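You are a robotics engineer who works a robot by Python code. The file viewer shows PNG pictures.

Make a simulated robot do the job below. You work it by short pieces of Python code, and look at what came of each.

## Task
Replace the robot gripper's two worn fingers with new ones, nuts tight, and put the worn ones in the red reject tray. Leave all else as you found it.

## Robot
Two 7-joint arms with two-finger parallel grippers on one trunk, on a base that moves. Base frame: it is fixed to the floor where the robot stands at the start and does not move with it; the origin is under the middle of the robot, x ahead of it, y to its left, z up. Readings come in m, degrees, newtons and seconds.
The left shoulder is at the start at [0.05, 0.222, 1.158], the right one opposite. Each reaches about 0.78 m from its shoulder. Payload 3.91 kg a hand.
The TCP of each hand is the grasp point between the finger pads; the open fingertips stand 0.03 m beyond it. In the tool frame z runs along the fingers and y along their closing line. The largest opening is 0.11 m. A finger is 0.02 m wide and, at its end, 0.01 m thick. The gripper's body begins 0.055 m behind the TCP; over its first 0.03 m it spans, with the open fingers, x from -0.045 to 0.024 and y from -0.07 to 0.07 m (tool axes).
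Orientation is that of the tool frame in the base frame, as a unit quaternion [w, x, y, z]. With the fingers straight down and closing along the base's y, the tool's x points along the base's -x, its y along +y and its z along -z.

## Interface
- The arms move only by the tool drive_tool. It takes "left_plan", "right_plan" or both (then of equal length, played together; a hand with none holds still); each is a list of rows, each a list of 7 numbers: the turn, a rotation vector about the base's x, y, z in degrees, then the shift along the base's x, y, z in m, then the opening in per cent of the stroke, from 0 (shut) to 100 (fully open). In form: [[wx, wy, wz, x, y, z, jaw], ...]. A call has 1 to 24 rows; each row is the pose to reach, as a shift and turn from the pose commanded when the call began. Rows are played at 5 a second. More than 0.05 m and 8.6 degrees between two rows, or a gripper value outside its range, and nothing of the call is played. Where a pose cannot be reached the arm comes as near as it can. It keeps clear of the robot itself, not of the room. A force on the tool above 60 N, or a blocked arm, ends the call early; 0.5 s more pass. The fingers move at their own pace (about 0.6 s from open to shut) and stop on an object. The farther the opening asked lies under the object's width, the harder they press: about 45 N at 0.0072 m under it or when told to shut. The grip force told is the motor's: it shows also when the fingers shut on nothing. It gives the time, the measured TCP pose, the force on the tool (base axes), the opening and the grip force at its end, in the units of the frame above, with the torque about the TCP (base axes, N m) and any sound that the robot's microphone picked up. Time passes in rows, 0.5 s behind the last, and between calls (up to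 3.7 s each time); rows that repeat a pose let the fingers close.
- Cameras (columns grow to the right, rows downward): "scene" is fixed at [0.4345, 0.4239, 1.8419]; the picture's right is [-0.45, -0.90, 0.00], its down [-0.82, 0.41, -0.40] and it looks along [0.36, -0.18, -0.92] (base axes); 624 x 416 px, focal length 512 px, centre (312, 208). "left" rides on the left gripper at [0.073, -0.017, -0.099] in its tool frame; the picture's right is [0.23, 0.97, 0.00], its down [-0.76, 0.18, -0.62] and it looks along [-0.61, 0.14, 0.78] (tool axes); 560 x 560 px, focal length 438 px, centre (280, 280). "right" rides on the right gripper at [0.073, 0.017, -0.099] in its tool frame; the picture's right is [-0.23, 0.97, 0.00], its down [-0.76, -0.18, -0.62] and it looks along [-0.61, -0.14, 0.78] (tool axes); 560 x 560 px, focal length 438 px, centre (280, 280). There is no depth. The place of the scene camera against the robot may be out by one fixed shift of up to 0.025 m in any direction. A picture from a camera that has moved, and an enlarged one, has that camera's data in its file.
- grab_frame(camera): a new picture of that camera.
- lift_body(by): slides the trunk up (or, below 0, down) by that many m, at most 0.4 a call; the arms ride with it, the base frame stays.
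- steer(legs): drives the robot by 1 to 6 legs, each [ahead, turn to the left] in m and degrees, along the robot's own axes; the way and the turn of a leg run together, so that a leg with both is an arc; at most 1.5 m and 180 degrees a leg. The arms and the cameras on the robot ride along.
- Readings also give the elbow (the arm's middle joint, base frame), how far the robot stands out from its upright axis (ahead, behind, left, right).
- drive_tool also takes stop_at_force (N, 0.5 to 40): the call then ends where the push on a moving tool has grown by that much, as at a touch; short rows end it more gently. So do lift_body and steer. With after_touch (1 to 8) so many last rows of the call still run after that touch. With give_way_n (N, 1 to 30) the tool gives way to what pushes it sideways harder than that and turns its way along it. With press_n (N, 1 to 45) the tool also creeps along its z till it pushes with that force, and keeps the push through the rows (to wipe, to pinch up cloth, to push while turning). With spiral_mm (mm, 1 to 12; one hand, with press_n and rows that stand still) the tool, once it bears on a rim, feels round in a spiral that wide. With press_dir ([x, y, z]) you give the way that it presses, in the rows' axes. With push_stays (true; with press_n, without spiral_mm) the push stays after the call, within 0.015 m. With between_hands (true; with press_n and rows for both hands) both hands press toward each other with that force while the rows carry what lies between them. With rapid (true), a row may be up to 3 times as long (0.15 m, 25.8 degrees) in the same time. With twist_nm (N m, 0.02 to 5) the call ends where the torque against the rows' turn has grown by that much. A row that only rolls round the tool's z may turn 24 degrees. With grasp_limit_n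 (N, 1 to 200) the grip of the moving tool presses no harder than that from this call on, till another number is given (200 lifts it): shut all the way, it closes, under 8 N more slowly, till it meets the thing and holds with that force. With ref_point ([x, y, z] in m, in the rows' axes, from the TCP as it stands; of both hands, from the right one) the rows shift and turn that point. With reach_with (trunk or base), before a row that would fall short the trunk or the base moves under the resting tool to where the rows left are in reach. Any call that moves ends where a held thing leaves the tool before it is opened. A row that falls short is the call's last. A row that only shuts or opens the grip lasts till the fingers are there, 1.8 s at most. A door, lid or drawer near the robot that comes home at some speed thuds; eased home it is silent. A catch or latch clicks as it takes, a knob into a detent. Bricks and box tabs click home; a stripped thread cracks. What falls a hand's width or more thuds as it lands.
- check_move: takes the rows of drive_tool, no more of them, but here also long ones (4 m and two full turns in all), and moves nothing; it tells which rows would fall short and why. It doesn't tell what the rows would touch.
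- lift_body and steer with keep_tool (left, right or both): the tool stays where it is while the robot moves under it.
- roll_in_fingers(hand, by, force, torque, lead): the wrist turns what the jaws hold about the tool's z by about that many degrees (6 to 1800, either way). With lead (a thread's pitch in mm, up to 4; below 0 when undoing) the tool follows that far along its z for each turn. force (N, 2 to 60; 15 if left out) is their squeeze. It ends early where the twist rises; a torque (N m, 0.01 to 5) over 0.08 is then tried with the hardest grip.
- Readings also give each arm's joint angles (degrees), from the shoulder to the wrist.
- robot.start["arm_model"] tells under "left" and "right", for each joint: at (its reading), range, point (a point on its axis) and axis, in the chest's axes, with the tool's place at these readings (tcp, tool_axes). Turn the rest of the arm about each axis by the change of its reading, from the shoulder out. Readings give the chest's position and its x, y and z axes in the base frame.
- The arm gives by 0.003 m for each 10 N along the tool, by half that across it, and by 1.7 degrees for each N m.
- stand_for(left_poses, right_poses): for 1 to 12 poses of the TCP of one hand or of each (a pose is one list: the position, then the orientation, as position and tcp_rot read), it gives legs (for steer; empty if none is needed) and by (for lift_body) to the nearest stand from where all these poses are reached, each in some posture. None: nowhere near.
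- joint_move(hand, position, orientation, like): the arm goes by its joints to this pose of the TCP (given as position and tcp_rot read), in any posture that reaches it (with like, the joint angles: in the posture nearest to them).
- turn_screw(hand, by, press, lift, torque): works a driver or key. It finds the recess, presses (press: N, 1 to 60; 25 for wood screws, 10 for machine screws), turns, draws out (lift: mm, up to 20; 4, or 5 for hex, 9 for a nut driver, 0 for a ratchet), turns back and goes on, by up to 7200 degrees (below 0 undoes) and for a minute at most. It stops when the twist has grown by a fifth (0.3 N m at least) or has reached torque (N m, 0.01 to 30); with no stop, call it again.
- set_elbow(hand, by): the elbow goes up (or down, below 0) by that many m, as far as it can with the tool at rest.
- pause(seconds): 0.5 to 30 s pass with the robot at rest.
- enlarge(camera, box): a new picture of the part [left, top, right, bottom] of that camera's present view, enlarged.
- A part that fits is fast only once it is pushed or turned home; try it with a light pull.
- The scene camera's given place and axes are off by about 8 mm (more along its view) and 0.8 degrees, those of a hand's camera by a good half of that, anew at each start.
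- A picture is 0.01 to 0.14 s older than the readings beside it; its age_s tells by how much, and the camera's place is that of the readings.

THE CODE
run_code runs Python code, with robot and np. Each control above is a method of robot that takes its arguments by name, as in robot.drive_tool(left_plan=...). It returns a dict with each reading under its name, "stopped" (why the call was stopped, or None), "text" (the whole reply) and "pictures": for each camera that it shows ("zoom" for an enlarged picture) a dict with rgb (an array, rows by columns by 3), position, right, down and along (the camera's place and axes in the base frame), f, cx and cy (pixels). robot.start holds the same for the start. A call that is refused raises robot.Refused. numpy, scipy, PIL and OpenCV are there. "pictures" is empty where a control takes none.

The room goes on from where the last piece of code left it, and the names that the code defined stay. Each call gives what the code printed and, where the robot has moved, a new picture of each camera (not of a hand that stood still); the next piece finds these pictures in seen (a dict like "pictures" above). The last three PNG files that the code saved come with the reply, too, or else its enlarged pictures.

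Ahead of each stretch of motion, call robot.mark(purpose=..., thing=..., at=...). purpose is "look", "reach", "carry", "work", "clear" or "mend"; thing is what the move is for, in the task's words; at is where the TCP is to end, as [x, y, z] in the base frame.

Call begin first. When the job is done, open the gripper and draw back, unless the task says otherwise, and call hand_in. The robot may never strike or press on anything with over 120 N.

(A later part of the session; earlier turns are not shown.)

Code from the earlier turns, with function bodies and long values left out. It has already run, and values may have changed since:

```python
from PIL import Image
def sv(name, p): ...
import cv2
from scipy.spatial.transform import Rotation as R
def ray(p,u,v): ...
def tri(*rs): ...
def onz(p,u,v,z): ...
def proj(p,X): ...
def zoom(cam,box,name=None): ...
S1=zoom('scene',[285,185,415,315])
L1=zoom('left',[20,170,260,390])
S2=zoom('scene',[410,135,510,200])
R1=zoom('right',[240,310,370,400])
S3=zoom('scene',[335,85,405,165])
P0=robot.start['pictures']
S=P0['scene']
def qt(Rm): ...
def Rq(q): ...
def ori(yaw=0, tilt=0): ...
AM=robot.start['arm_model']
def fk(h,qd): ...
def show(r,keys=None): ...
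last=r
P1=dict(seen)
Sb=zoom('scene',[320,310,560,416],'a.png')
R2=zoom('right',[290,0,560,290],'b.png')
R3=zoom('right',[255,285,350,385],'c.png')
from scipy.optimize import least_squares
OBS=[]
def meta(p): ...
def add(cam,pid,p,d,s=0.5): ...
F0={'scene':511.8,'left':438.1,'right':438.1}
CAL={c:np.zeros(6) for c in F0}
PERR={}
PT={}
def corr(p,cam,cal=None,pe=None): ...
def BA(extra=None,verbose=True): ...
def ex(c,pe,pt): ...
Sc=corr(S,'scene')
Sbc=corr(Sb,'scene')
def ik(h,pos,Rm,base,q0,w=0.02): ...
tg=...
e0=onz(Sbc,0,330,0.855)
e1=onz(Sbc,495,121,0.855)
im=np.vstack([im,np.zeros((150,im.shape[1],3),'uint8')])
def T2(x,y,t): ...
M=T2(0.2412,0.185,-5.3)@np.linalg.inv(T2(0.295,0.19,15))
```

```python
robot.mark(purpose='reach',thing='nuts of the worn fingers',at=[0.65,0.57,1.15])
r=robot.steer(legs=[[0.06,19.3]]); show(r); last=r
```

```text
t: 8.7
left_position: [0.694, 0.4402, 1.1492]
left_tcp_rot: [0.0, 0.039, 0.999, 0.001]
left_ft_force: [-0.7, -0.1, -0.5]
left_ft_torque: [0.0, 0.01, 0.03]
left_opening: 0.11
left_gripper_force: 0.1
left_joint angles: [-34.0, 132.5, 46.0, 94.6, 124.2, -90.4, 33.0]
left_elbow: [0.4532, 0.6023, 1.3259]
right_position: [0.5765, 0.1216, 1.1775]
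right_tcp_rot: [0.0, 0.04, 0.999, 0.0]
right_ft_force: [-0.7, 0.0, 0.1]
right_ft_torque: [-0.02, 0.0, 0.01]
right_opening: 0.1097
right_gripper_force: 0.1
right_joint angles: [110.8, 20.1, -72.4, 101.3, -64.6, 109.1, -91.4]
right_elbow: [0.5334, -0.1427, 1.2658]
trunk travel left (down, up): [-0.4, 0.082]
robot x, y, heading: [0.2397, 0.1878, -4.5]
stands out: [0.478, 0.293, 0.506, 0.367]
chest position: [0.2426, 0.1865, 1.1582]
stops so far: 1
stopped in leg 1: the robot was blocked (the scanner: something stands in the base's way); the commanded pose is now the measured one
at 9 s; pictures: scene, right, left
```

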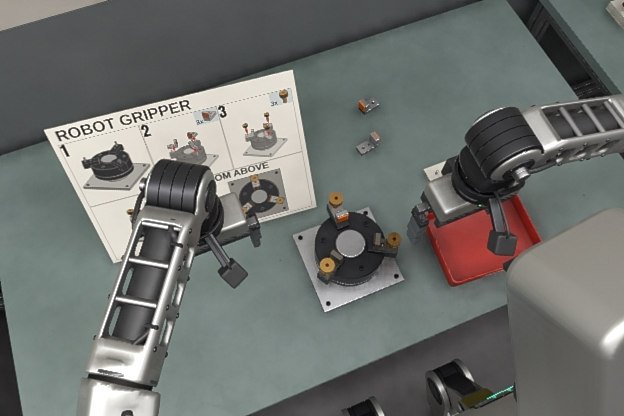

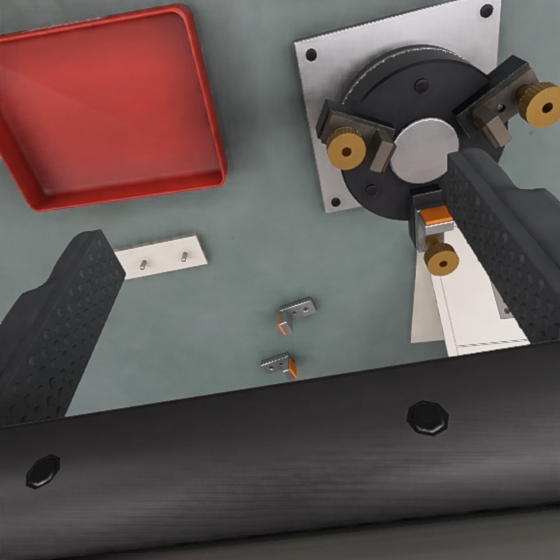

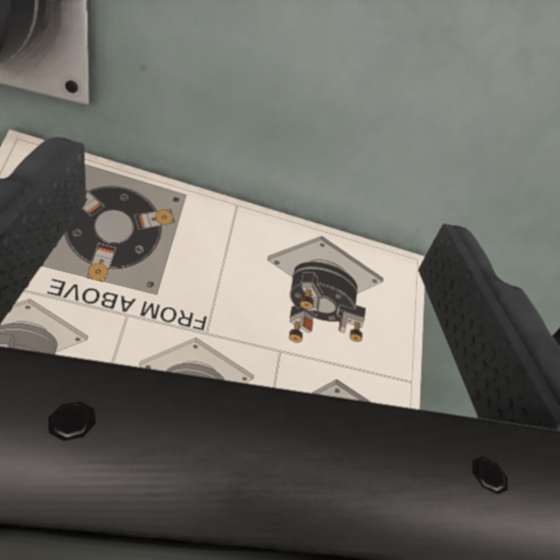

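```python
P2=dict(seen); R4=zoom('right',[280,0,560,280]); R5=zoom('right',[245,285,340,385])
robot.mark(purpose='reach',thing='nuts of the worn fingers',at=[0.45,0.66,1.15])
r=robot.steer(legs=[[0.0,37.5]],keep_tool='right'); show(r); last=r
```

```text
t: 14.8
left_position: [0.4473, 0.6633, 1.1486]
left_tcp_rot: [0.001, -0.282, 0.959, -0.001]
left_ft_force: [0.4, -1.3, 0.5]
left_ft_torque: [0.01, -0.05, 0.03]
left_opening: 0.11
left_gripper_force: 0.0
left_joint angles: [-33.8, 132.5, 45.8, 94.7, 124.4, -90.1, 32.8]
left_elbow: [0.1619, 0.6481, 1.3238]
right_position: [0.5761, 0.1209, 1.1768]
right_tcp_rot: [0.001, 0.04, 0.999, 0.001]
right_ft_force: [-0.5, 0.0, 0.4]
right_ft_torque: [0.01, 0.01, 0.0]
right_opening: 0.1097
right_gripper_force: 0.1
right_joint angles: [116.8, 64.1, -67.3, 129.4, -47.8, 115.5, -65.0]
right_elbow: [0.6499, -0.1217, 1.2314]
trunk travel left (down, up): [-0.4, 0.082]
robot x, y, heading: [0.2414, 0.1846, 32.6]
stands out: [0.477, 0.293, 0.506, 0.547]
chest position: [0.2426, 0.1865, 1.1583]
stops so far: 1
at 15 s; pictures: scene, left, 045_zoom.png, 046_zoom.png
```

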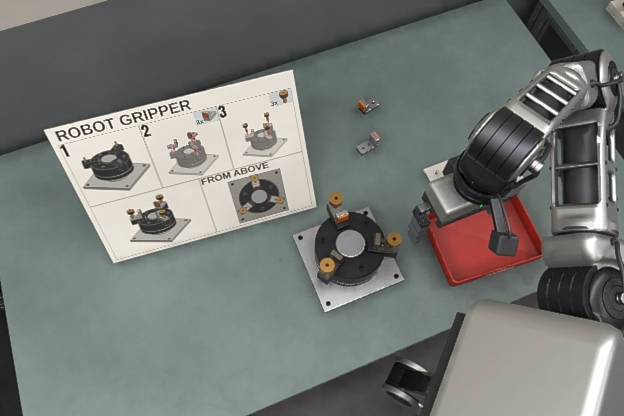

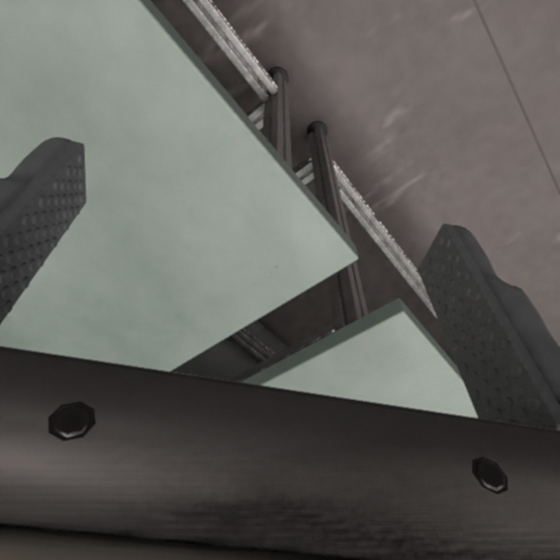

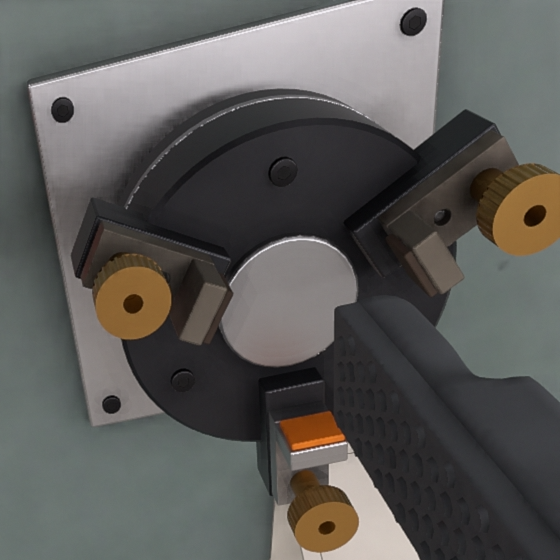

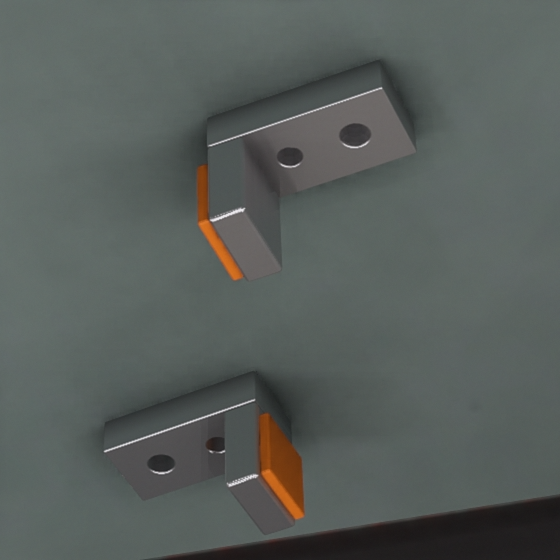

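```python
BASE=[0.242,0.1855,32.8,1.158]
add('right','r2',R4,dict(nutR=(133,303),nutF=(327,527),holeNR=(62,109),holeNL=(413,22),holeFR=(112,404),screwN=(283,171),screwFR=(181,380),dowL=(443,216),cornNR=(29,84),cornFR=(92,426),nutL=(535,215),cen=(288,302)))
add('right','r2',R5,dict(f1s=(355,135),f1d=(290,157),f2s=(161,463),f1hf=(416,150),f1hn=(382,88),f1ubn=(245,210),f1ufn=(210,221),f1ubf=(282,268),f1bot=(379,61),f2hn=(104,452),f2hf=(144,499),f2ufn=(258,475),f2ubn=(227,486),f2bot=(255,372)))
BA(ex)
for k in ('nutL','nutR','nutF','cen','dowL','dowR','f1s','f1d','f2s','f1bot'): print(k,PT[k])
rng=np.random.default_rng(0)
def sols(h,p,Rm,n=40):
    rg=np.array(AM[h]['range']); out=[]
    for i in range(n):
        q0=rng.uniform(rg[:,0],rg[:,1]); qq,e,el=ik(h,p,Rm,BASE,q0,w=0.003)
        if e<1: out.append((min((qq-rg[:,0]).min(),(rg[:,1]-qq).min()),qq,el))
    return sorted(out,key=lambda t:-t[0])
for p,y in (([0.638,0.278,1.06],-20),([0.627,0.152,1.02],-20)):
    print(p)
    for m,qq,el in sols('left',p,ori(y),30)[:16]: print(round(m),qq.round(0),el)
q0=np.array(last['right_joint angles'])
tg={'standby':([0.66,-0.06,1.08],-30),'wornL':([0.648,0.256,0.99],-65),'tray':([0.615,-0.1,0.9],-75),'f1':([0.874,0.04,0.888],-84),'f2':([0.962,0.005,0.888],-79),'f2up':([0.95,0.005,0.95],-79),'wornR':([0.64,0.172,0.99],-125),'wornRup':([0.64,0.172,1.05],-125)}
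for k,(p,y) in tg.items():
    qq,e,el=ik('right',p,ori(y),BASE,q0); q0=qq; print(k,qq.round(0),round(e,1),el)
Sc=corr(S,'scene')
for n,uv in {'trayNL':(452,286),'trayNR':(546,253),'trayFL':(424,219),'trayFR':(513,190)}.items(): print(n,onz(Sc,*uv,0.88))
```

```text
cost 10.282282184901234 n 111
{'scene': array([0.0081, 0.0144, 0.0017, 0.0003, 0.0075, 0.0063]), 'left': array([ 0.0015,  0.0008,  0.0028,  0.0001,  0.0032, -0.0025]), 'right': array([-0.002 ,  0.0004, -0.0016,  0.0031,  0.002 ,  0.0041])}
nutL [0.6378 0.2782 0.9956]
nutR [0.627  0.1524 0.9957]
nutF [0.7418 0.206  0.9957]
cen [0.668  0.2121 0.9435]
dowL [0.6441 0.2638 0.9618]
dowR [0.6357 0.1656 0.9618]
f1s [0.872  0.0623 0.8633]
f1d [0.8738 0.0464 0.8633]
f2s [ 0.9654 -0.0154  0.8633]
f1bot [0.8595 0.072  0.8551]
[0.638, 0.278, 1.06]
12 [ 105.  -11.  -90.   72.  -75.   92. -150.] [0.4386 0.4862 1.2348]
12 [ 109.  -11.  -94.   72.  -70.   89. -151.] [0.435  0.4833 1.2493]
11 [  96.  -12.  -79.   72.  -87.  101. -148.] [0.4466 0.4868 1.1941]
7 [  89.  -14.  -70.   72.   83. -108.   31.] [0.4511 0.4793 1.1613]
6 [  89.  -14.  -70.   72.   82. -109.   31.] [0.4514 0.4783 1.1585]
2 [  85.  -15.  -65.   72.   76. -113.   30.] [0.4528 0.4712 1.1419]
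2 [  85.  -15.  -65.   72.   76. -113.   30.] [0.4528 0.4712 1.1419]
2 [  85.  -15.  -65.   72.   76. -113.   30.] [0.4528 0.4712 1.1419]
2 [  85.  -15.  -65.   72. -104.  113. -150.] [0.4528 0.4712 1.1418]
[0.627, 0.152, 1.02]
standby [ 98. 110. -70. 128. -75. 113. -96.] 0.0 [ 0.4884 -0.2603  1.1526]
wornL [ 87.  47. -82. 118. -89.  96. -11.] 0.0 [ 0.6978 -0.0265  1.1478]
tray [  77.  127. -100.  136. -100.   70.  -62.] 0.0 [ 0.4056 -0.2704  1.1922]
f1 [ 82.  69. -94.  79. -91.  78. -53.] 0.0 [ 0.6539 -0.1365  1.1392]
f2 [ 81.  54. -92.  40. -86.  80. -83.] 0.0 [ 0.6865 -0.0659  1.1272]
f2up [ 88.  60. -91.  51. -89.  87. -77.] 0.0 [ 0.6784 -0.0919  1.1529]
wornR [ 95.  65. -90. 131. -86.  92.  44.] 0.0 [ 0.6669 -0.1151  1.1702]
wornRup [102.  64. -85. 129. -76.  99.  44.] 0.0 [ 0.6672 -0.1111  1.1913]
trayNL [0.5228 0.0651 0.88  ]
trayNR [ 0.495  -0.1362  0.88  ]
trayFL [0.6647 0.0394 0.88  ]
trayFR [ 0.6367 -0.1596  0.88  ]
at 15 s; pictures: none, as the robot has not moved
```

```python
def pose(r,h): return np.array(r[h+'_position']),Rq(r[h+'_tcp_rot'])
def yaw_of(Rm): return np.degrees(np.arctan2(-Rm[1,0],-Rm[0,0]))
def rowto(c,p,Rm,jaw): return list(np.degrees(R.from_matrix(Rm@c[1].T).as_rotvec()))+list(np.array(p)-c[0])+[jaw]
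cl=pose(last,'left'); cr=pose(last,'right')
print(yaw_of(cl[1]),yaw_of(cr[1]))
print(robot.check_move(left_plan=[rowto(cl,[0.638,0.278,1.09],ori(-65),50)])['text'])
print(robot.check_move(right_plan=[rowto(cr,[0.68,0.0,1.10],ori(-30),50)])['text'])
qa=np.array(last['left_joint angles']); Rb=R.from_euler('z',BASE[2],degrees=True).as_matrix()
qb,e,el=ik('left',[0.638,0.278,1.09],ori(-80),BASE,np.array([105,-11,-90,72,105,-92,-30.])); print(qb,e,el)
for s in np.linspace(0,1,9):
    a,b,pts=fk('left',qa+(qb-qa)*s); print(Rb@a+[BASE[0],BASE[1],BASE[3]],Rb@b[:,2])
```

```text
32.77270774825068 -4.585915269382621
left hand would fall short: row 1 (row 1: joint 1, 2 at its end (1 is at the shoulder); short by 0.255 m and 57.0 degrees; another posture of the arm reaches the last pose; with reach_with the robot looks for a place from which the rows are in reach)
right hand would fall short: row 1 (row 1: joint 1, 6 at its end (1 is at the shoulder); short by 0.047 m and 6.0 degrees; another posture of the arm reaches the last pose; with reach_with the robot looks for a place from which the rows are in reach)
[108.1052 -11.3786 -87.462   69.27   107.0362 -95.1555 -30.9869] 0.0012492092368636323 [0.4358 0.4816 1.2483]
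[0.4473 0.6614 1.1488] [ 0.0035 -0.0015 -1.    ]
[0.3613 0.749  1.1527] [ 0.1968 -0.0787 -0.9773]
[0.3159 0.7829 1.1001] [ 0.3892 -0.2271 -0.8927]
[0.3483 0.7682 1.0328] [ 0.5118 -0.425  -0.7466]
[0.4431 0.7072 0.9996] [ 0.4914 -0.6297 -0.6017]
[0.5486 0.6039 1.0169] [ 0.3216 -0.7643 -0.559 ]
[0.6176 0.4758 1.0591] [ 0.0947 -0.7318 -0.6749]
[0.6395 0.3559 1.0878] [-0.0445 -0.4669 -0.8832]
[0.638 0.278 1.09 ] [ 0. -0. -1.]
at 15 s; pictures: scene
```

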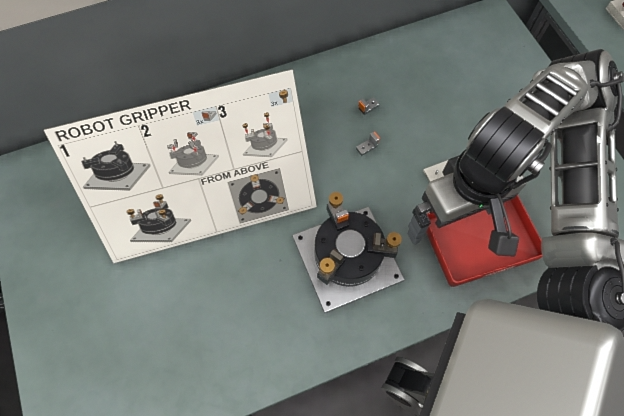

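```python
def chk(h,c,wps):
    rows=[rowto(c,p,ori(y) if np.isscalar(y) else ori(*y),50) for p,y in wps]
    t=robot.check_move(**{h+'_plan':rows})['text']; print(t.split('\n')[0][:400])
for p in ([0.74,0.03,1.08],[0.76,0.04,1.06],[0.72,0.02,1.05]):
    print(p); chk('right',cr,[(p,-30)])
sb=([0.75,0.035,1.06],-30)
chk('right',cr,[sb,([0.648,0.256,1.06],-65),([0.648,0.256,0.99],-65),([0.648,0.256,1.05],-65),([0.64,0.05,1.03],-100),([0.62,-0.06,0.9],-130),([0.64,-0.06,0.96],-140),([0.85,0,0.96],-220),([0.962,0.005,0.93],-259),([0.962,0.005,0.888],-259)])
chk('right',cr,[sb,([0.648,0.256,1.06],-65),([0.64,0.05,1.03],-100),([0.62,0.0,0.9],-130)])
chk('right',cr,[sb,([0.648,0.256,1.06],-65),([0.64,0.05,1.03],-100),([0.62,-0.11,0.9],-130)])
```

```text
[0.74, 0.03, 1.08]
every row is in reach
[0.76, 0.04, 1.06]
every row is in reach
[0.72, 0.02, 1.05]
every row is in reach
right hand would fall short: row 8, 9, 10 (row 8: joint 7 at its end (1 is at the shoulder); short by 0.077 m and 99.0 degrees; another posture of the arm reaches the last pose; with reach_with the robot looks for a place from which the rows are in reach)
every row is in reach
every row is in reach
at 15 s; pictures: scene
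```

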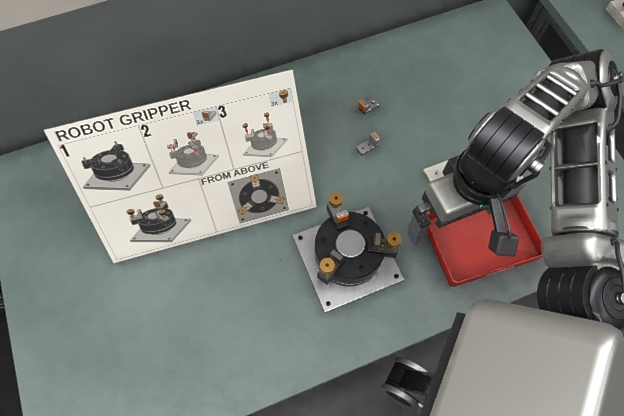

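```python
from scipy.interpolate import PchipInterpolator
CMD={'left':None,'right':None}
def sync(r,h,jaw=None):
    p,Rm=pose(r,h); old=CMD[h]; y=yaw_of(Rm)
    if old is not None: y+=360*round((old['yaw']-y)/360)
    CMD[h]=dict(p=p,R=Rm,yaw=y,jaw=(old['jaw'] if old else 100) if jaw is None else jaw)
sync(last,'left');sync(last,'right')
def samples(h,wps,v=0.04,w=8.0,n=None):
    c=CMD[h]; W=[np.r_[c['p'],c['yaw'],c['jaw']]]+[np.r_[p,y,j] for p,y,j in wps]; W=np.array(W,float)
    d=np.maximum(np.maximum(np.linalg.norm(np.diff(W[:,:3],axis=0),axis=1)/v,np.abs(np.diff(W[:,3]))/w),0.6)
    t=np.r_[0,np.cumsum(d)]; f=PchipInterpolator(t,W)
    tt=np.linspace(0,t[-1],400); X=f(tt)
    ds=np.maximum(np.linalg.norm(np.diff(X[:,:3],axis=0),axis=1)/v,np.abs(np.diff(X[:,3]))/w)+1e-5; s=np.r_[0,np.cumsum(ds)]
    N=n or int(np.ceil(s[-1]+1.0))
    wt=np.ones(N); 
    if N>=3: wt[0]=0.6; wt[-1]=0.45
    u=np.cumsum(wt)/wt.sum()*s[-1]
    Y=f(np.interp(u,s,tt)); Y[-1]=W[-1]; return Y
def rows_of(h,Y):
    c=CMD[h]; rows=[]
    for y in Y:
        rv=np.degrees(R.from_matrix(ori(y[3])@c['R'].T).as_rotvec())
        if abs(y[3]-c['yaw'])>179 and rv[2]*(y[3]-c['yaw'])<0: rv=rv*(1-360/np.linalg.norm(rv))
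        rows.append([float(a) for a in np.r_[rv,y[:3]-c['p'],np.clip(y[4],0,100)]])
    return rows
def play(plans,**kw):
    global last
    r=robot.drive_tool(**{h+'_plan':rows_of(h,Y) for h,Y in plans.items()},**kw); last=r
    for h,Y in plans.items():
        y=Y[-1]; CMD[h]=dict(p=y[:3].copy(),R=ori(y[3]),yaw=y[3],jaw=y[4])
        if r['stopped'] or 'press_n' in kw or 'give_way_n' in kw: sync(r,h)
    return r
def go(h,wps,v=0.04,w=8.0,n=None,hold=0,**kw):
    Y=samples(h,wps,v,w,n)
    if hold: Y=np.vstack([Y]+[Y[-1:]]*hold)
    while len(Y)>24:
        k=min(20,len(Y)-4); r=play({h:Y[:k]},**kw); Y=Y[k:]
        if r['stopped']: return r
    return play({h:Y},**kw)
def brief(r,h):
    p,Rm=pose(r,h); print(h,'t',r['t'],'p',p,'yaw %.2f'%yaw_of(Rm),'z',Rm[:,2],'F',r[h+'_ft_force'],'T',r[h+'_ft_torque'],'open',r[h+'_opening'],r[h+'_gripper_force'],'q',r[h+'_joint angles'],'chest',r['chest position'],'stop',r['stopped'])
    std=('left_','right_','t:','trunk travel','robot x','stands out','chest ','at ')
    for l in r['text'].split('\n'):
        if not l.startswith(std): print('   ',l)
robot.mark(purpose='reach',thing='worn finger (left)',at=[0.75,0.035,1.06])
r=go('right',[([0.75,0.035,1.06],-25,60)]); brief(r,'right')
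if not r['stopped']:
    robot.mark(purpose='reach',thing='nut of the left worn finger',at=[0.638,0.278,1.07])
    try:
        r=robot.joint_move(hand='left',position=[0.638,0.278,1.07],orientation=qt(ori(-110)),like=[108,-11,-88,70,107,-94,-61]); last=r; brief(r,'left')
        CMD['left']=dict(p=np.array([0.638,0.278,1.07]),R=ori(-110),yaw=-110,jaw=100)
    except robot.Refused as e: print('refused',e)
```

```text
right t 16.6 p [0.7511 0.0358 1.0602] yaw -25.07 z [ 0.002  -0.0004 -1.    ] F [0.0, -0.4, 0.3] T [0.02, -0.02, -0.05] open 0.0656 0.0 q [96.8, 85.1, -79.0, 112.5, -82.5, 106.2, -93.7] chest [0.2415, 0.1868, 1.1586] stop None
    right joints allow a turn about the tool's z of: [260.0, -70.0]
    stops so far: 1
left t 21.8 p [0.6383 0.2791 1.0705] yaw -109.95 z [-0.0049 -0.0034 -1.    ] F [0.0, -0.4, 0.4] T [0.0, 0.01, 0.01] open 0.11 0.2 q [108.0, -11.1, -91.0, 70.6, 108.4, -91.7, -60.8] chest [0.2425, 0.1876, 1.1564] stop None
    stops so far: 1
at 22 s; pictures: scene, right, left
```

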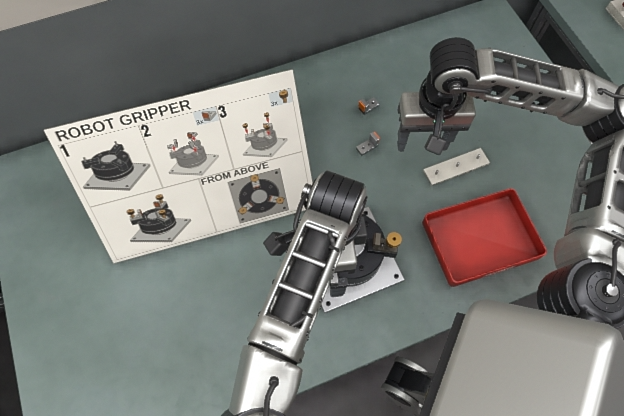

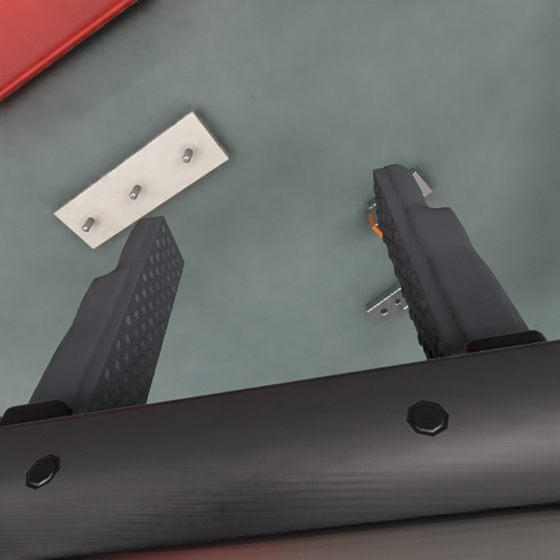

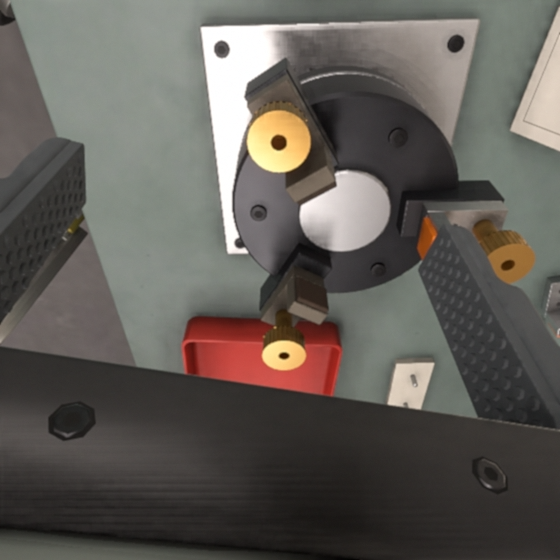

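```python
P3=dict(seen); T3={h:pose(last,h) for h in('left','right')}
L3=zoom('left',[190,0,490,300],'a.png'); L4=zoom('left',[230,50,390,210],'b.png'); L5=zoom('left',[240,170,550,420],'c.png')
```

```text
at 22 s; pictures: a.png, b.png, c.png
```

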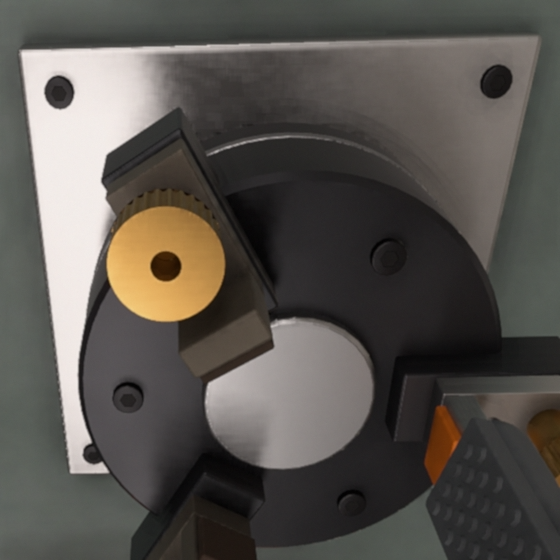

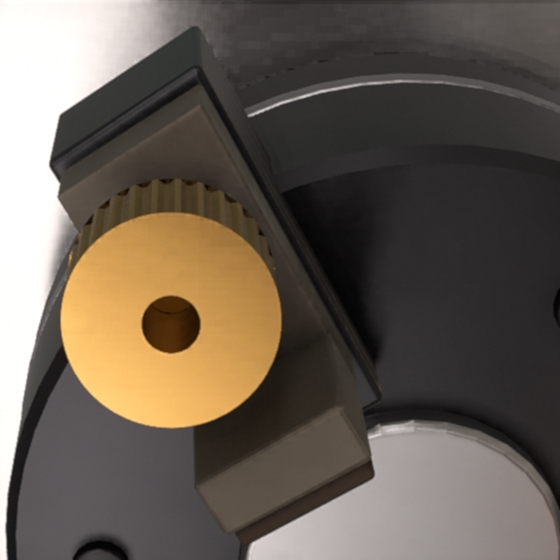

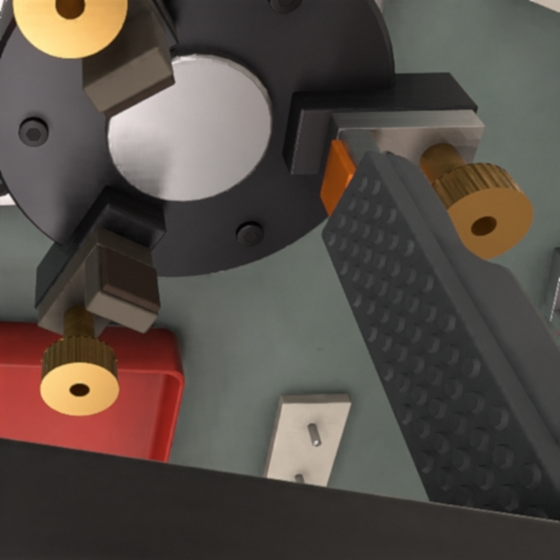

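```python
LA=zoom('left',[0,120,140,260],'a.png'); LB=zoom('left',[390,200,530,340],'b.png'); RA=zoom('right',[40,90,260,310],'c.png')
```

```text
at 22 s; pictures: a.png, b.png, c.png
```

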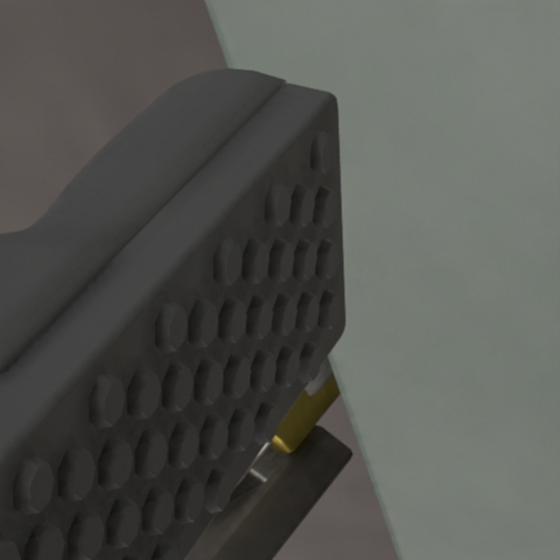

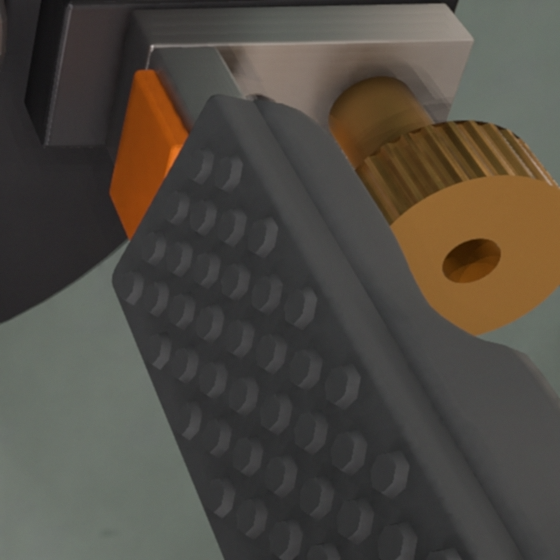

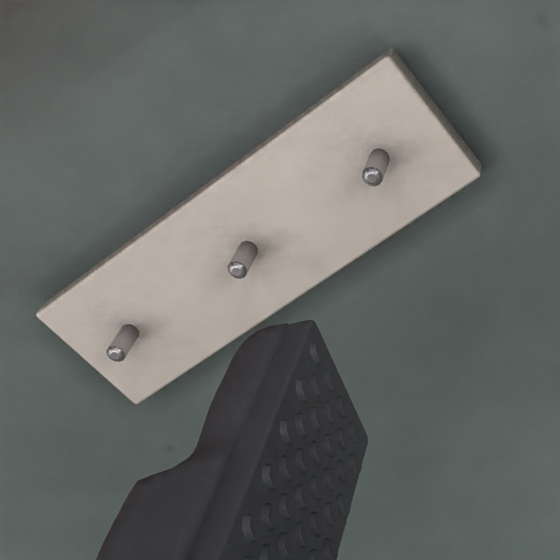

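```python
add('left','l3',L3,dict(holeNL=(59,92),holeFL=(497,81),cornNL=(21,50),cornFL=(541,37),screwN=(128,398),screwFR=(350,504),cornNR=(71,473),cen=(289,394)))
add('left','l3',L4,dict(nutL=(171,324),wLubf=(341,406),wLubn=(196,486),wLuff=(371,459),wLufn=(229,533),wLhf=(200,105),wLhn=(60,197)))
add('left','l3',L5,dict(nutR=(79,390),nutF=(484,225),c1=(281,401),c4=(351,401),pinL=(317,443)))
add('right','r3',RA,dict(c1=(389,54),c4=(479,176),c2=(37,316),c3=(136,404),pinL=(372,176),pinM=(237,270),pinR=(116,353)))
add('right','r3',P3['right'],dict(f2s=(384,310.5)),0.8)
add('right','r2',R4,dict(wLubf=(464,282),wLubn=(433,232),wLufn=(413,246),wLuff=(443,295)),0.8)
RB=zoom('right',[330,130,470,270],'b.png')
CAMT={'left':(np.array([0.073,-0.017,-0.099]),),'right':(np.array([0.073,0.017,-0.099]),)}
def toolcam(p,T):
    # picture's camera in the tool frame
    P,Rm=T; return dict(position=Rm.T@(np.array(p['position'])-P),right=Rm.T@np.array(p['right']),down=Rm.T@np.array(p['down']),along=Rm.T@np.array(p['along']),f=p['f'],cx=p['cx'],cy=p['cy'])
for h in ('left','right'): print(toolcam(P3[h],T3[h]), toolcam(P0[h],pose(robot.start,h)))
TC={h:toolcam(P3[h],T3[h]) for h in('left','right')}
def tc(h,p): d=dict(TC[h]); d.update(f=p['f'],cx=p['cx'],cy=p['cy']); return d
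def ony(p,u,v,y):
    o,d=ray(p,u,v); return o+d*(y-o[1])/d[1]
for p,uv,y in((LA,(335,93),-.055),(LA,(345,333),-.055),(LB,(212,96),.055),(LB,(112,280),.055)): print(ony(tc('left',p),*uv,y),ony(corr(tc('left',p),'left'),*uv,y))
for p,uv,y in((RA,(313,320),-.0328),(RA,(368,440),-.0328),(P0['right'],(102,230),-.055),(P0['right'],(126,274),-.055),(P0['right'],(447.5,153),.055),(P0['right'],(448,210),.055)): print(ony(tc('right',p),*uv,y),ony(corr(tc('right',p),'right'),*uv,y))
```

```text
{'position': array([ 0.0729, -0.0169, -0.0973]), 'right': array([ 0.2287,  0.9735, -0.0013]), 'down': array([-0.7631,  0.1784, -0.6212]), 'along': array([-0.6045,  0.143 ,  0.7837]), 'f': 438.1, 'cx': 280.0, 'cy': 280.0} {'position': array([ 0.0735, -0.015 , -0.0962]), 'right': array([0.2268, 0.974 , 0.0009]), 'down': array([-0.7617,  0.1778, -0.6231]), 'along': array([-0.607 ,  0.1407,  0.7821]), 'f': 438.1, 'cx': 280.0, 'cy': 280.0}
{'position': array([ 0.0731,  0.016 , -0.0977]), 'right': array([-0.2274,  0.9737, -0.0025]), 'down': array([-0.7611, -0.1794, -0.6233]), 'along': array([-0.6074, -0.1399,  0.782 ]), 'f': 438.1, 'cx': 280.0, 'cy': 280.0} {'position': array([ 0.0726,  0.0177, -0.0996]), 'right': array([-0.2271,  0.9739, -0.0021]), 'down': array([-0.7626, -0.1791, -0.6215]), 'along': array([-0.6057, -0.1395,  0.7834]), 'f': 438.1, 'cx': 280.0, 'cy': 280.0}
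[ 0.0216 -0.055   0.0097] [ 0.0165 -0.055   0.0178]
[ 0.0045 -0.055   0.0095] [-0.0018 -0.055   0.0179]
[0.01   0.055  0.0312] [0.0104 0.055  0.0287]
[-0.0102  0.055   0.0313] [-0.009   0.055   0.0287]
[ 0.0163 -0.0328  0.0166] [ 0.0194 -0.0328  0.0122]
[-0.0016 -0.0328  0.0166] [ 0.002  -0.0328  0.0122]
[ 0.0141 -0.055   0.0202] [ 0.0167 -0.055   0.0169]
[-0.0034 -0.055   0.0195] [-0.0004 -0.055   0.0162]
[0.0082 0.055  0.0341] [0.0075 0.055  0.0369]
[-0.012   0.055   0.0332] [-0.0136  0.055   0.0362]
at 22 s; pictures: b.png
```

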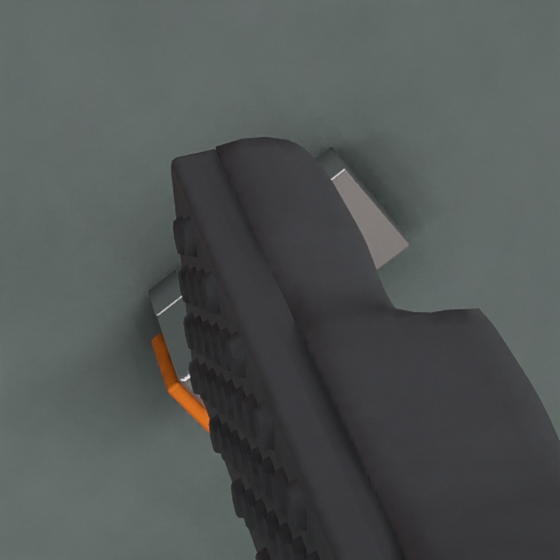

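```python
def nomcam(h):
    s=1 if h=='left' else -1
    rt=np.array([s*0.2277,0.9737,0]); al=np.array([-0.6062,s*0.1418,0.7826]); al/=np.linalg.norm(al); rt-=al*(rt@al); rt/=np.linalg.norm(rt)
    return dict(position=np.array([0.073,-s*0.017,-0.099]),right=rt,down=np.cross(al,rt),along=al,f=438.1,cx=280.,cy=280.)
TC={h:nomcam(h) for h in('left','right')}
def campose(h,p):
    # tool pose implied by the camera's data
    M=np.array([p['right'],p['down'],p['along']]).T; N=np.array([TC[h]['right'],TC[h]['down'],TC[h]['along']]).T
    Rm=R.from_matrix(M@N.T).as_matrix(); return np.array(p['position'])-Rm@TC[h]['position'],Rm
for h in('left','right'):
  for P in (P0,P1,P2,P3):
    a,b=campose(h,P[h]); print(h,a,'%.2f'%yaw_of(b),b[:,2])
TIPS=[('left',meta(LA),(335,93),1,-.055),('left',meta(LA),(345,333),-1,-.055),('left',meta(LB),(212,96),1,.055),('left',meta(LB),(112,280),-1,.055),
('right',meta(RA),(313,320),1,-.033),('right',meta(RA),(368,440),-1,-.033),('right',meta(RB),(173,159),1,.033),
('right',meta(P0['right']),(102,230),1,-.055),('right',meta(P0['right']),(126,274),-1,-.055),('right',meta(P0['right']),(447.5,153),1,.055),('right',meta(P0['right']),(448,210),-1,.055)]
PT['tipgeo']=np.array([0.0095,0.0,0.03])
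def tipres(c,g):
    r=[]
    for h,p,uv,sx,y in TIPS:
        cp=corr(tc(h,p),h,c[h]); r+=list((proj(cp,[sx*g[0],y+np.sign(y)*g[1],g[2]])-uv)/(0.8*p['f']/438.1))
    return r+list((g-[0.0095,0,0.03])/[0.002,0.001,0.002])
TIPG=[None]
def ex2(c,pe,pt):
    g=np.array([0.0095,0,0.03]); r0=np.array(tipres(c,g)); J=np.array([(np.array(tipres(c,g+1e-4*e))-r0)/1e-4 for e in np.eye(3)]).T
    dg=np.linalg.lstsq(J,-r0,rcond=None)[0]; TIPG[0]=g+dg
    z=np.array([pt[k][2] for k in('wLubf','wLubn','wLufn','wLuff')])
    return ex(c,pe,pt)+list(r0+J@dg)+list((z-z.mean())/0.0005)
BA(ex2); print(TIPG[0],np.array(tipres(CAL,TIPG[0])).round(1))
for k,v in PT.items(): print(k,v)
print(PERR)
```

```text
left [0.4293 0.2894 1.1481] 0.06 [ 0.0009 -0.0007 -1.    ]
left [0.6954 0.4315 1.1482] -5.60 [ 0.0004  0.0007 -1.    ]
left [0.6932 0.4396 1.1479] -4.60 [-0.0001  0.0014 -1.    ]
left [0.6386 0.2791 1.0687] -109.90 [-0.0035 -0.0019 -1.    ]
right [ 0.3387 -0.0365  1.1787] 0.04 [-0.0007  0.0004 -1.    ]
right [0.5736 0.1169 1.1768] -5.59 [ 0.0006  0.0014 -1.    ]
right [0.5774 0.1227 1.1773] -4.57 [-0.0002  0.0005 -1.    ]
right [0.7507 0.0352 1.061 ] -25.06 [ 0.0019 -0.0005 -1.    ]
cost 31.872102642607715 n 141
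{'scene': array([ 0.0066,  0.013 ,  0.0052, -0.001 ,  0.0034,  0.0085]), 'left': array([ 0.0027,  0.0003,  0.0068, -0.0028,  0.0083, -0.0058]), 'right': array([ 0.0018, -0.0001,  0.0028,  0.004 ,  0.0047,  0.0063])}
big r2 wLubf [ 0.0931 -2.2013]
[0.0097 0.001  0.0281] [ 0.1  0.9 -0.4 -0.5  0.5 -0.4 -0.3 -0.1  0.2  0.1  0.2 -0.1  0.2  0.1
 -1.3 -0.8  0.9  0.6  0.4  0.7 -0.4 -0.3  0.1  1.  -1. ]
c1 [ 0.7324 -0.0203  0.8565]
c2 [ 0.721  -0.1604  0.8566]
c3 [ 0.7601 -0.1638  0.8566]
c4 [ 0.7723 -0.0243  0.8566]
cen [0.6728 0.2165 0.9384]
cornFL [0.7659 0.2919 0.8538]
cornFR [0.7488 0.1248 0.8587]
cornNL [0.5963 0.3074 0.8584]
cornNR [0.5815 0.1395 0.8587]
dowL [0.6479 0.268  0.9579]
dowR [0.6396 0.1696 0.958 ]
f1bot [0.8632 0.0766 0.8513]
f1d [0.8775 0.051  0.8596]
f1hf [0.8847 0.079  0.8596]
f1hn [0.8641 0.0766 0.8596]
f1s [0.8758 0.0669 0.8596]
f1ubf [0.8899 0.0446 0.8816]
f1ubn [0.8679 0.0426 0.8839]
f1ufn [0.8689 0.0345 0.8834]
f2bot [0.9526 0.0196 0.8513]
f2hf [ 0.9807 -0.0192  0.8596]
f2hn [ 0.9601 -0.0229  0.8596]
f2s [ 0.9688 -0.0105  0.8596]
f2ubn [0.9544 0.0113 0.8841]
f2ufn [0.9534 0.0195 0.8838]
holeFL [0.7509 0.2819 0.8612]
holeFR [0.7378 0.1384 0.8612]
holeNL [0.6066 0.2943 0.8612]
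holeNR [0.5941 0.1504 0.8612]
nutF [0.7456 0.21   0.9921]
nutL [0.6416 0.2823 0.9919]
nutR [0.6305 0.1562 0.9922]
pinL [ 0.7506 -0.0418  0.8711]
pinM [ 0.7464 -0.0921  0.8707]
pinR [ 0.7419 -0.142   0.8706]
screwFR [0.6933 0.1704 0.9378]
screwN [0.6225 0.2206 0.9379]
tipgeo [0.0095 0.     0.03  ]
wLubf [0.6613 0.2656 0.9819]
wLubn [0.642  0.2563 0.9814]
wLuff [0.6647 0.2582 0.9821]
wLufn [0.6455 0.2493 0.9816]
{'l0': array([ 0.0004,  0.    , -0.0001,  0.0006, -0.    ,  0.0005]), 'l1': array([ 0.0003,  0.0006, -0.0001,  0.0021, -0.0008,  0.0009]), 'r0': array([-0.    ,  0.    , -0.0001,  0.0011,  0.0007, -0.0016]), 'r1': array([-0.0003, -0.0002,  0.0003, -0.0003,  0.0004,  0.0004]), 'r2': array([ 0.0002, -0.0002, -0.0004, -0.0001, -0.0005,  0.0018]), 'l3': array([-0.0004, -0.    ,  0.0005, -0.0006,  0.0014, -0.0007]), 'r3': array([-0.0002, -0.0002,  0.    ,  0.0002, -0.    , -0.0004])}
at 22 s; pictures: none, as the robot has not moved
```

```python
robot.mark(purpose='reach',thing='nut of the left worn finger',at=[0.641,0.2813,1.0155])
r=go('left',[([0.641,0.2813,1.04],-110,45),([0.641,0.2813,1.0155],-110,36)],v=0.015); brief(r,'left')
L6=zoom('left',[180,110,400,330],'a.png'); print(campose('left',L6))
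```

```text
left t 23.2 p [0.6408 0.281  1.015 ] yaw -110.04 z [-0.0044 -0.0007 -1.    ] F [-0.4, 0.1, -0.3] T [0.03, -0.01, -0.02] open 0.0401 0.0 q [102.5, -10.9, -95.6, 72.8, 104.3, -86.2, -60.1] chest [0.2413, 0.1863, 1.1592] stop None
    left joints allow a turn about the tool's z of: [110.0, -240.0]
    stops so far: 1
(array([0.6399, 0.2829, 1.0146]), array([[ 0.3404,  0.9403, -0.0052],
       [ 0.9403, -0.3404, -0.0012],
       [-0.0029, -0.0045, -1.    ]]))
at 23 s; pictures: scene, left, a.png
```

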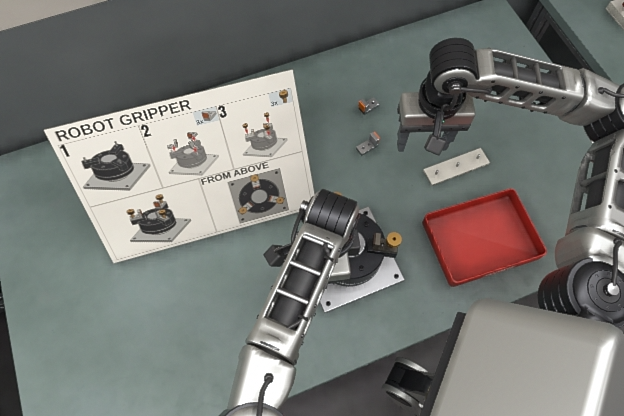

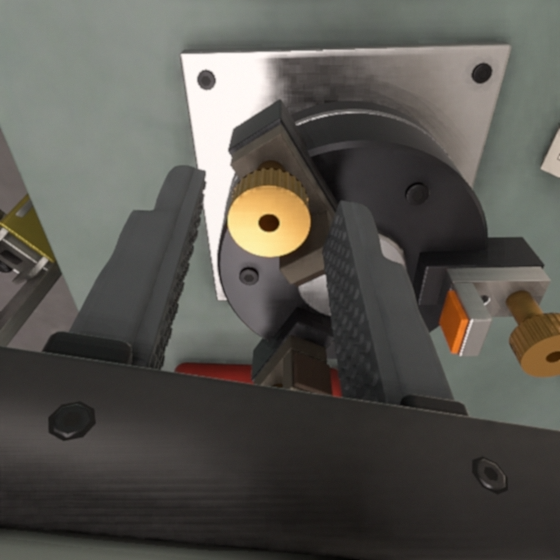

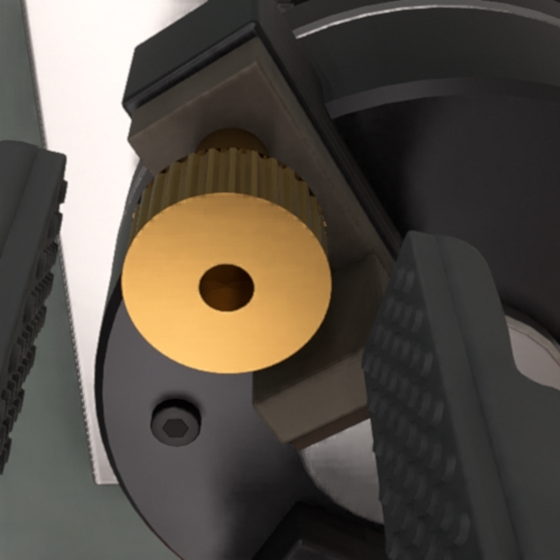

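```python
P4=dict(seen)
add('left','l4',L6,dict(nutL=(226.5,287.5),screwN=(175,426),wLhf=(256,61),wLhn=(129,139),wLubn=(254,404),wLufn=(286,443),cornNR=(95,484)))
add('left','l4',P4['left'],dict(holeNL=(205.5,79),holeFL=(482,73),cornNL=(181,55),cornFL=(511,45)),0.7)
L7=zoom('left',[420,230,560,370],'b.png')
TIPS+=[('left',meta(L6),(66,154),1,-.020),('left',meta(L6),(409,231),1,.020),('left',meta(L6),(362,358),-1,.020)]
BA(ex2); print(TIPG[0],np.array(tipres(CAL,TIPG[0])).round(1)[-6:]); print(PERR['l4'],PERR['l3'])
def intool(h,p,pid,X):
    cw=corr(p,h,CAL[h],PERR.get(pid)); ct=corr(tc(h,p),h)
    M=np.array([cw['right'],cw['down'],cw['along']]); N=np.array([ct['right'],ct['down'],ct['along']]).T
    return ct['position']+N@(M@(np.array(X)-cw['position']))
for k in('nutL','wLubf','wLubn','wLhf'): print(k,PT[k],intool('left',L6,'l4',PT[k]))
def nutfit(h,p,seed,plot=None):
    im=p['rgb'].astype(int); g=cv2.GaussianBlur(im[...,0].astype('uint8'),(0,0),1.0).astype(float); b=cv2.GaussianBlur(im[...,2].astype('uint8'),(0,0),1.0).astype(float)
    r0=g[seed[1],seed[0]]; m=((g>0.72*r0)&((g-b)>0.2*g)).astype('uint8'); m=cv2.morphologyEx(m,cv2.MORPH_OPEN,np.ones((5,5),'uint8'))
    n,lab=cv2.connectedComponents(m); m=(lab==lab[seed[1],seed[0]]).astype('uint8')
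    c=max(cv2.findContours(m,cv2.RETR_EXTERNAL,cv2.CHAIN_APPROX_NONE)[0],key=len)[:,0,:]+0.5
    return c
def circ(cp,c,z):
    X=np.array([onz(cp,u,v,z)[:2] for u,v in c]); s=least_squares(lambda a:np.linalg.norm(X-a[:2],axis=1)-a[2],np.r_[X.mean(0),0.012],loss='cauchy',f_scale=0.0002); return s.x,np.std(s.fun)
c6=nutfit('left',L6,(280,290)); c4=nutfit('left',L4,(240,320))
zt=intool('left',L6,'l4',PT['nutL'])[2]
for dz in(-0.003,0,0.003): print(zt+dz,circ(corr(tc('left',L6),'left'),c6,zt+dz),circ(corr(tc('left',L4),'left'),c4,zt+dz+0.0545))
```

```text
cost 37.0053085015382 n 154
{'scene': array([ 0.0071,  0.0128,  0.005 , -0.0016,  0.0027,  0.0078]), 'left': array([ 0.0028,  0.0004,  0.0067, -0.002 ,  0.0081, -0.0057]), 'right': array([ 0.0017, -0.0001,  0.0027,  0.0044,  0.0056,  0.0062])}
big r2 wLubf [ 0.0562 -2.2109]
[0.0097 0.0011 0.0281] [-0.   0.1 -0.   0.1  1.1 -0.9]
[ 0.0007 -0.0007 -0.0007  0.0005 -0.001  -0.0013] [-0.0008  0.0002  0.0008 -0.001   0.0019  0.0003]
nutL [0.6411 0.2826 0.9923] [0.0006 0.0004 0.0215]
wLubf [0.6609 0.2659 0.9823] [-0.0084  0.0247  0.0315]
wLubn [0.6415 0.2566 0.9817] [-0.0237  0.0097  0.0322]
wLhf [0.6462 0.2968 0.9576] [0.0157 0.0005 0.0563]
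0.01850852035114788 (array([ 0.0021, -0.    ,  0.0121]), np.float64(7.418116094009605e-05)) (array([0.0061, 0.0021, 0.0122]), np.float64(3.6276282557927376e-05))
0.021508520351147878 (array([0.0003, 0.0003, 0.0124]), np.float64(7.618320503047602e-05)) (array([0.005 , 0.0024, 0.0125]), np.float64(3.692790670976814e-05))
0.024508520351147877 (array([-0.0015,  0.0007,  0.0128]), np.float64(7.818658396963349e-05)) (array([0.0039, 0.0026, 0.0127]), np.float64(3.757953115571154e-05))
at 23 s; pictures: b.png
```

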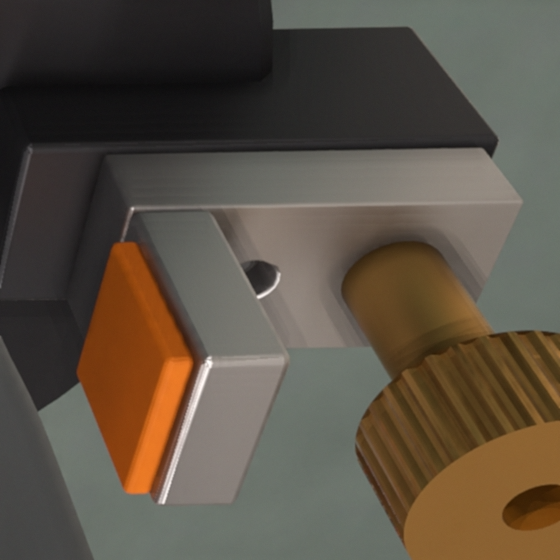

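```python
robot.mark(purpose='work',thing='nut of the left worn finger',at=[0.641,0.2813,1.017])
r=robot.roll_in_fingers(hand='left',by=-360,force=30,torque=1.5,lead=-1.0); last=r; brief(r,'left'); print({k:v for k,v in r.items() if k not in robot.start})
L8=zoom('left',[180,110,400,330],'a.png'); print(campose('left',L8))
```

```text
left t 45.9 p [0.6417 0.2811 1.0154] yaw 70.21 z [-0.0007  0.0044 -1.    ] F [-0.5, -0.3, 0.0] T [-0.06, 0.05, 0.02] open 0.0375 0.0 q [95.3, -10.8, -87.1, 72.9, 94.3, -93.6, 121.3] chest [0.2413, 0.1863, 1.1592] stop None
    stops so far: 1
    fingers rolled: -360.0
    strokes: 3
{'left_mean force': [-0.02, -0.26, -0.21], 'right_mean force': [-0.06, 0.13, -0.1], 'stops so far': 1, 'fingers rolled': -360.0, 'strokes': 3}
(array([0.6422, 0.2812, 1.0155]), array([[-0.342 , -0.9397, -0.0012],
       [-0.9397,  0.342 ,  0.0034],
       [-0.0028,  0.0023, -1.    ]]))
at 46 s; pictures: scene, left, a.png
```

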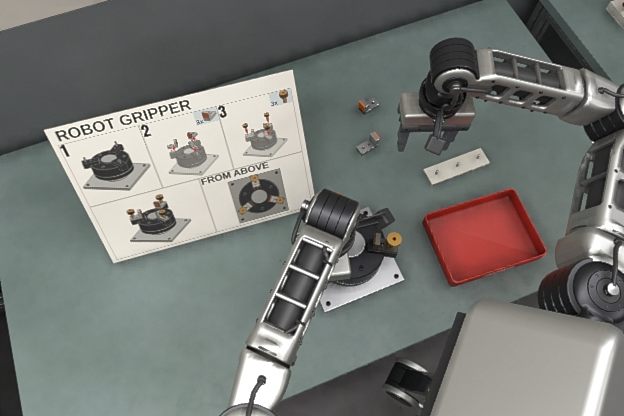

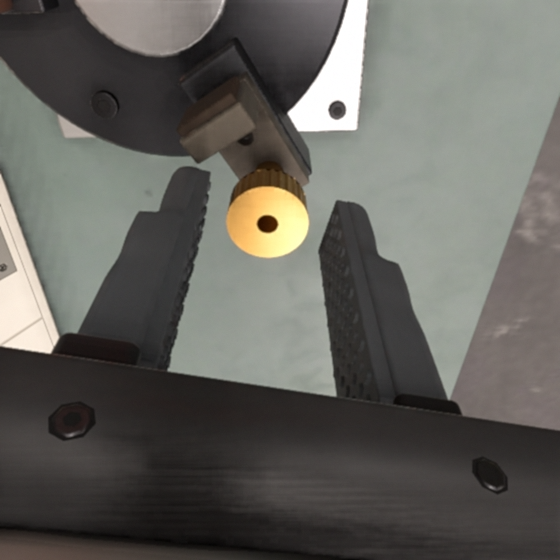

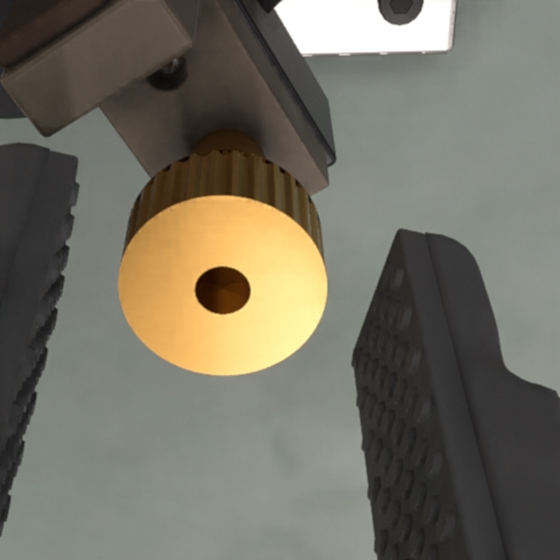

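```python
P5=dict(seen); L9=zoom('left',[160,20,380,240],'b.png')
c8=nutfit('left',L8,(280,290))
for z in(0.0195,0.0205,0.0215,0.0225): print(z,circ(corr(tc('left',L6),'left'),c6,z)[0]*1000,circ(corr(tc('left',L8),'left'),c8,z)[0]*1000)
```

```text
0.0195 [ 1.5253  0.0947 12.2307] [ 1.1722 -0.0902 12.2364]
0.0205 [ 0.9289  0.2126 12.3385] [ 0.5726  0.0259 12.3443]
0.0215 [ 0.3324  0.3305 12.4463] [-0.027   0.142  12.4522]
0.0225 [-0.264   0.4484 12.5541] [-0.6266  0.2581 12.56  ]
at 46 s; pictures: b.png
```

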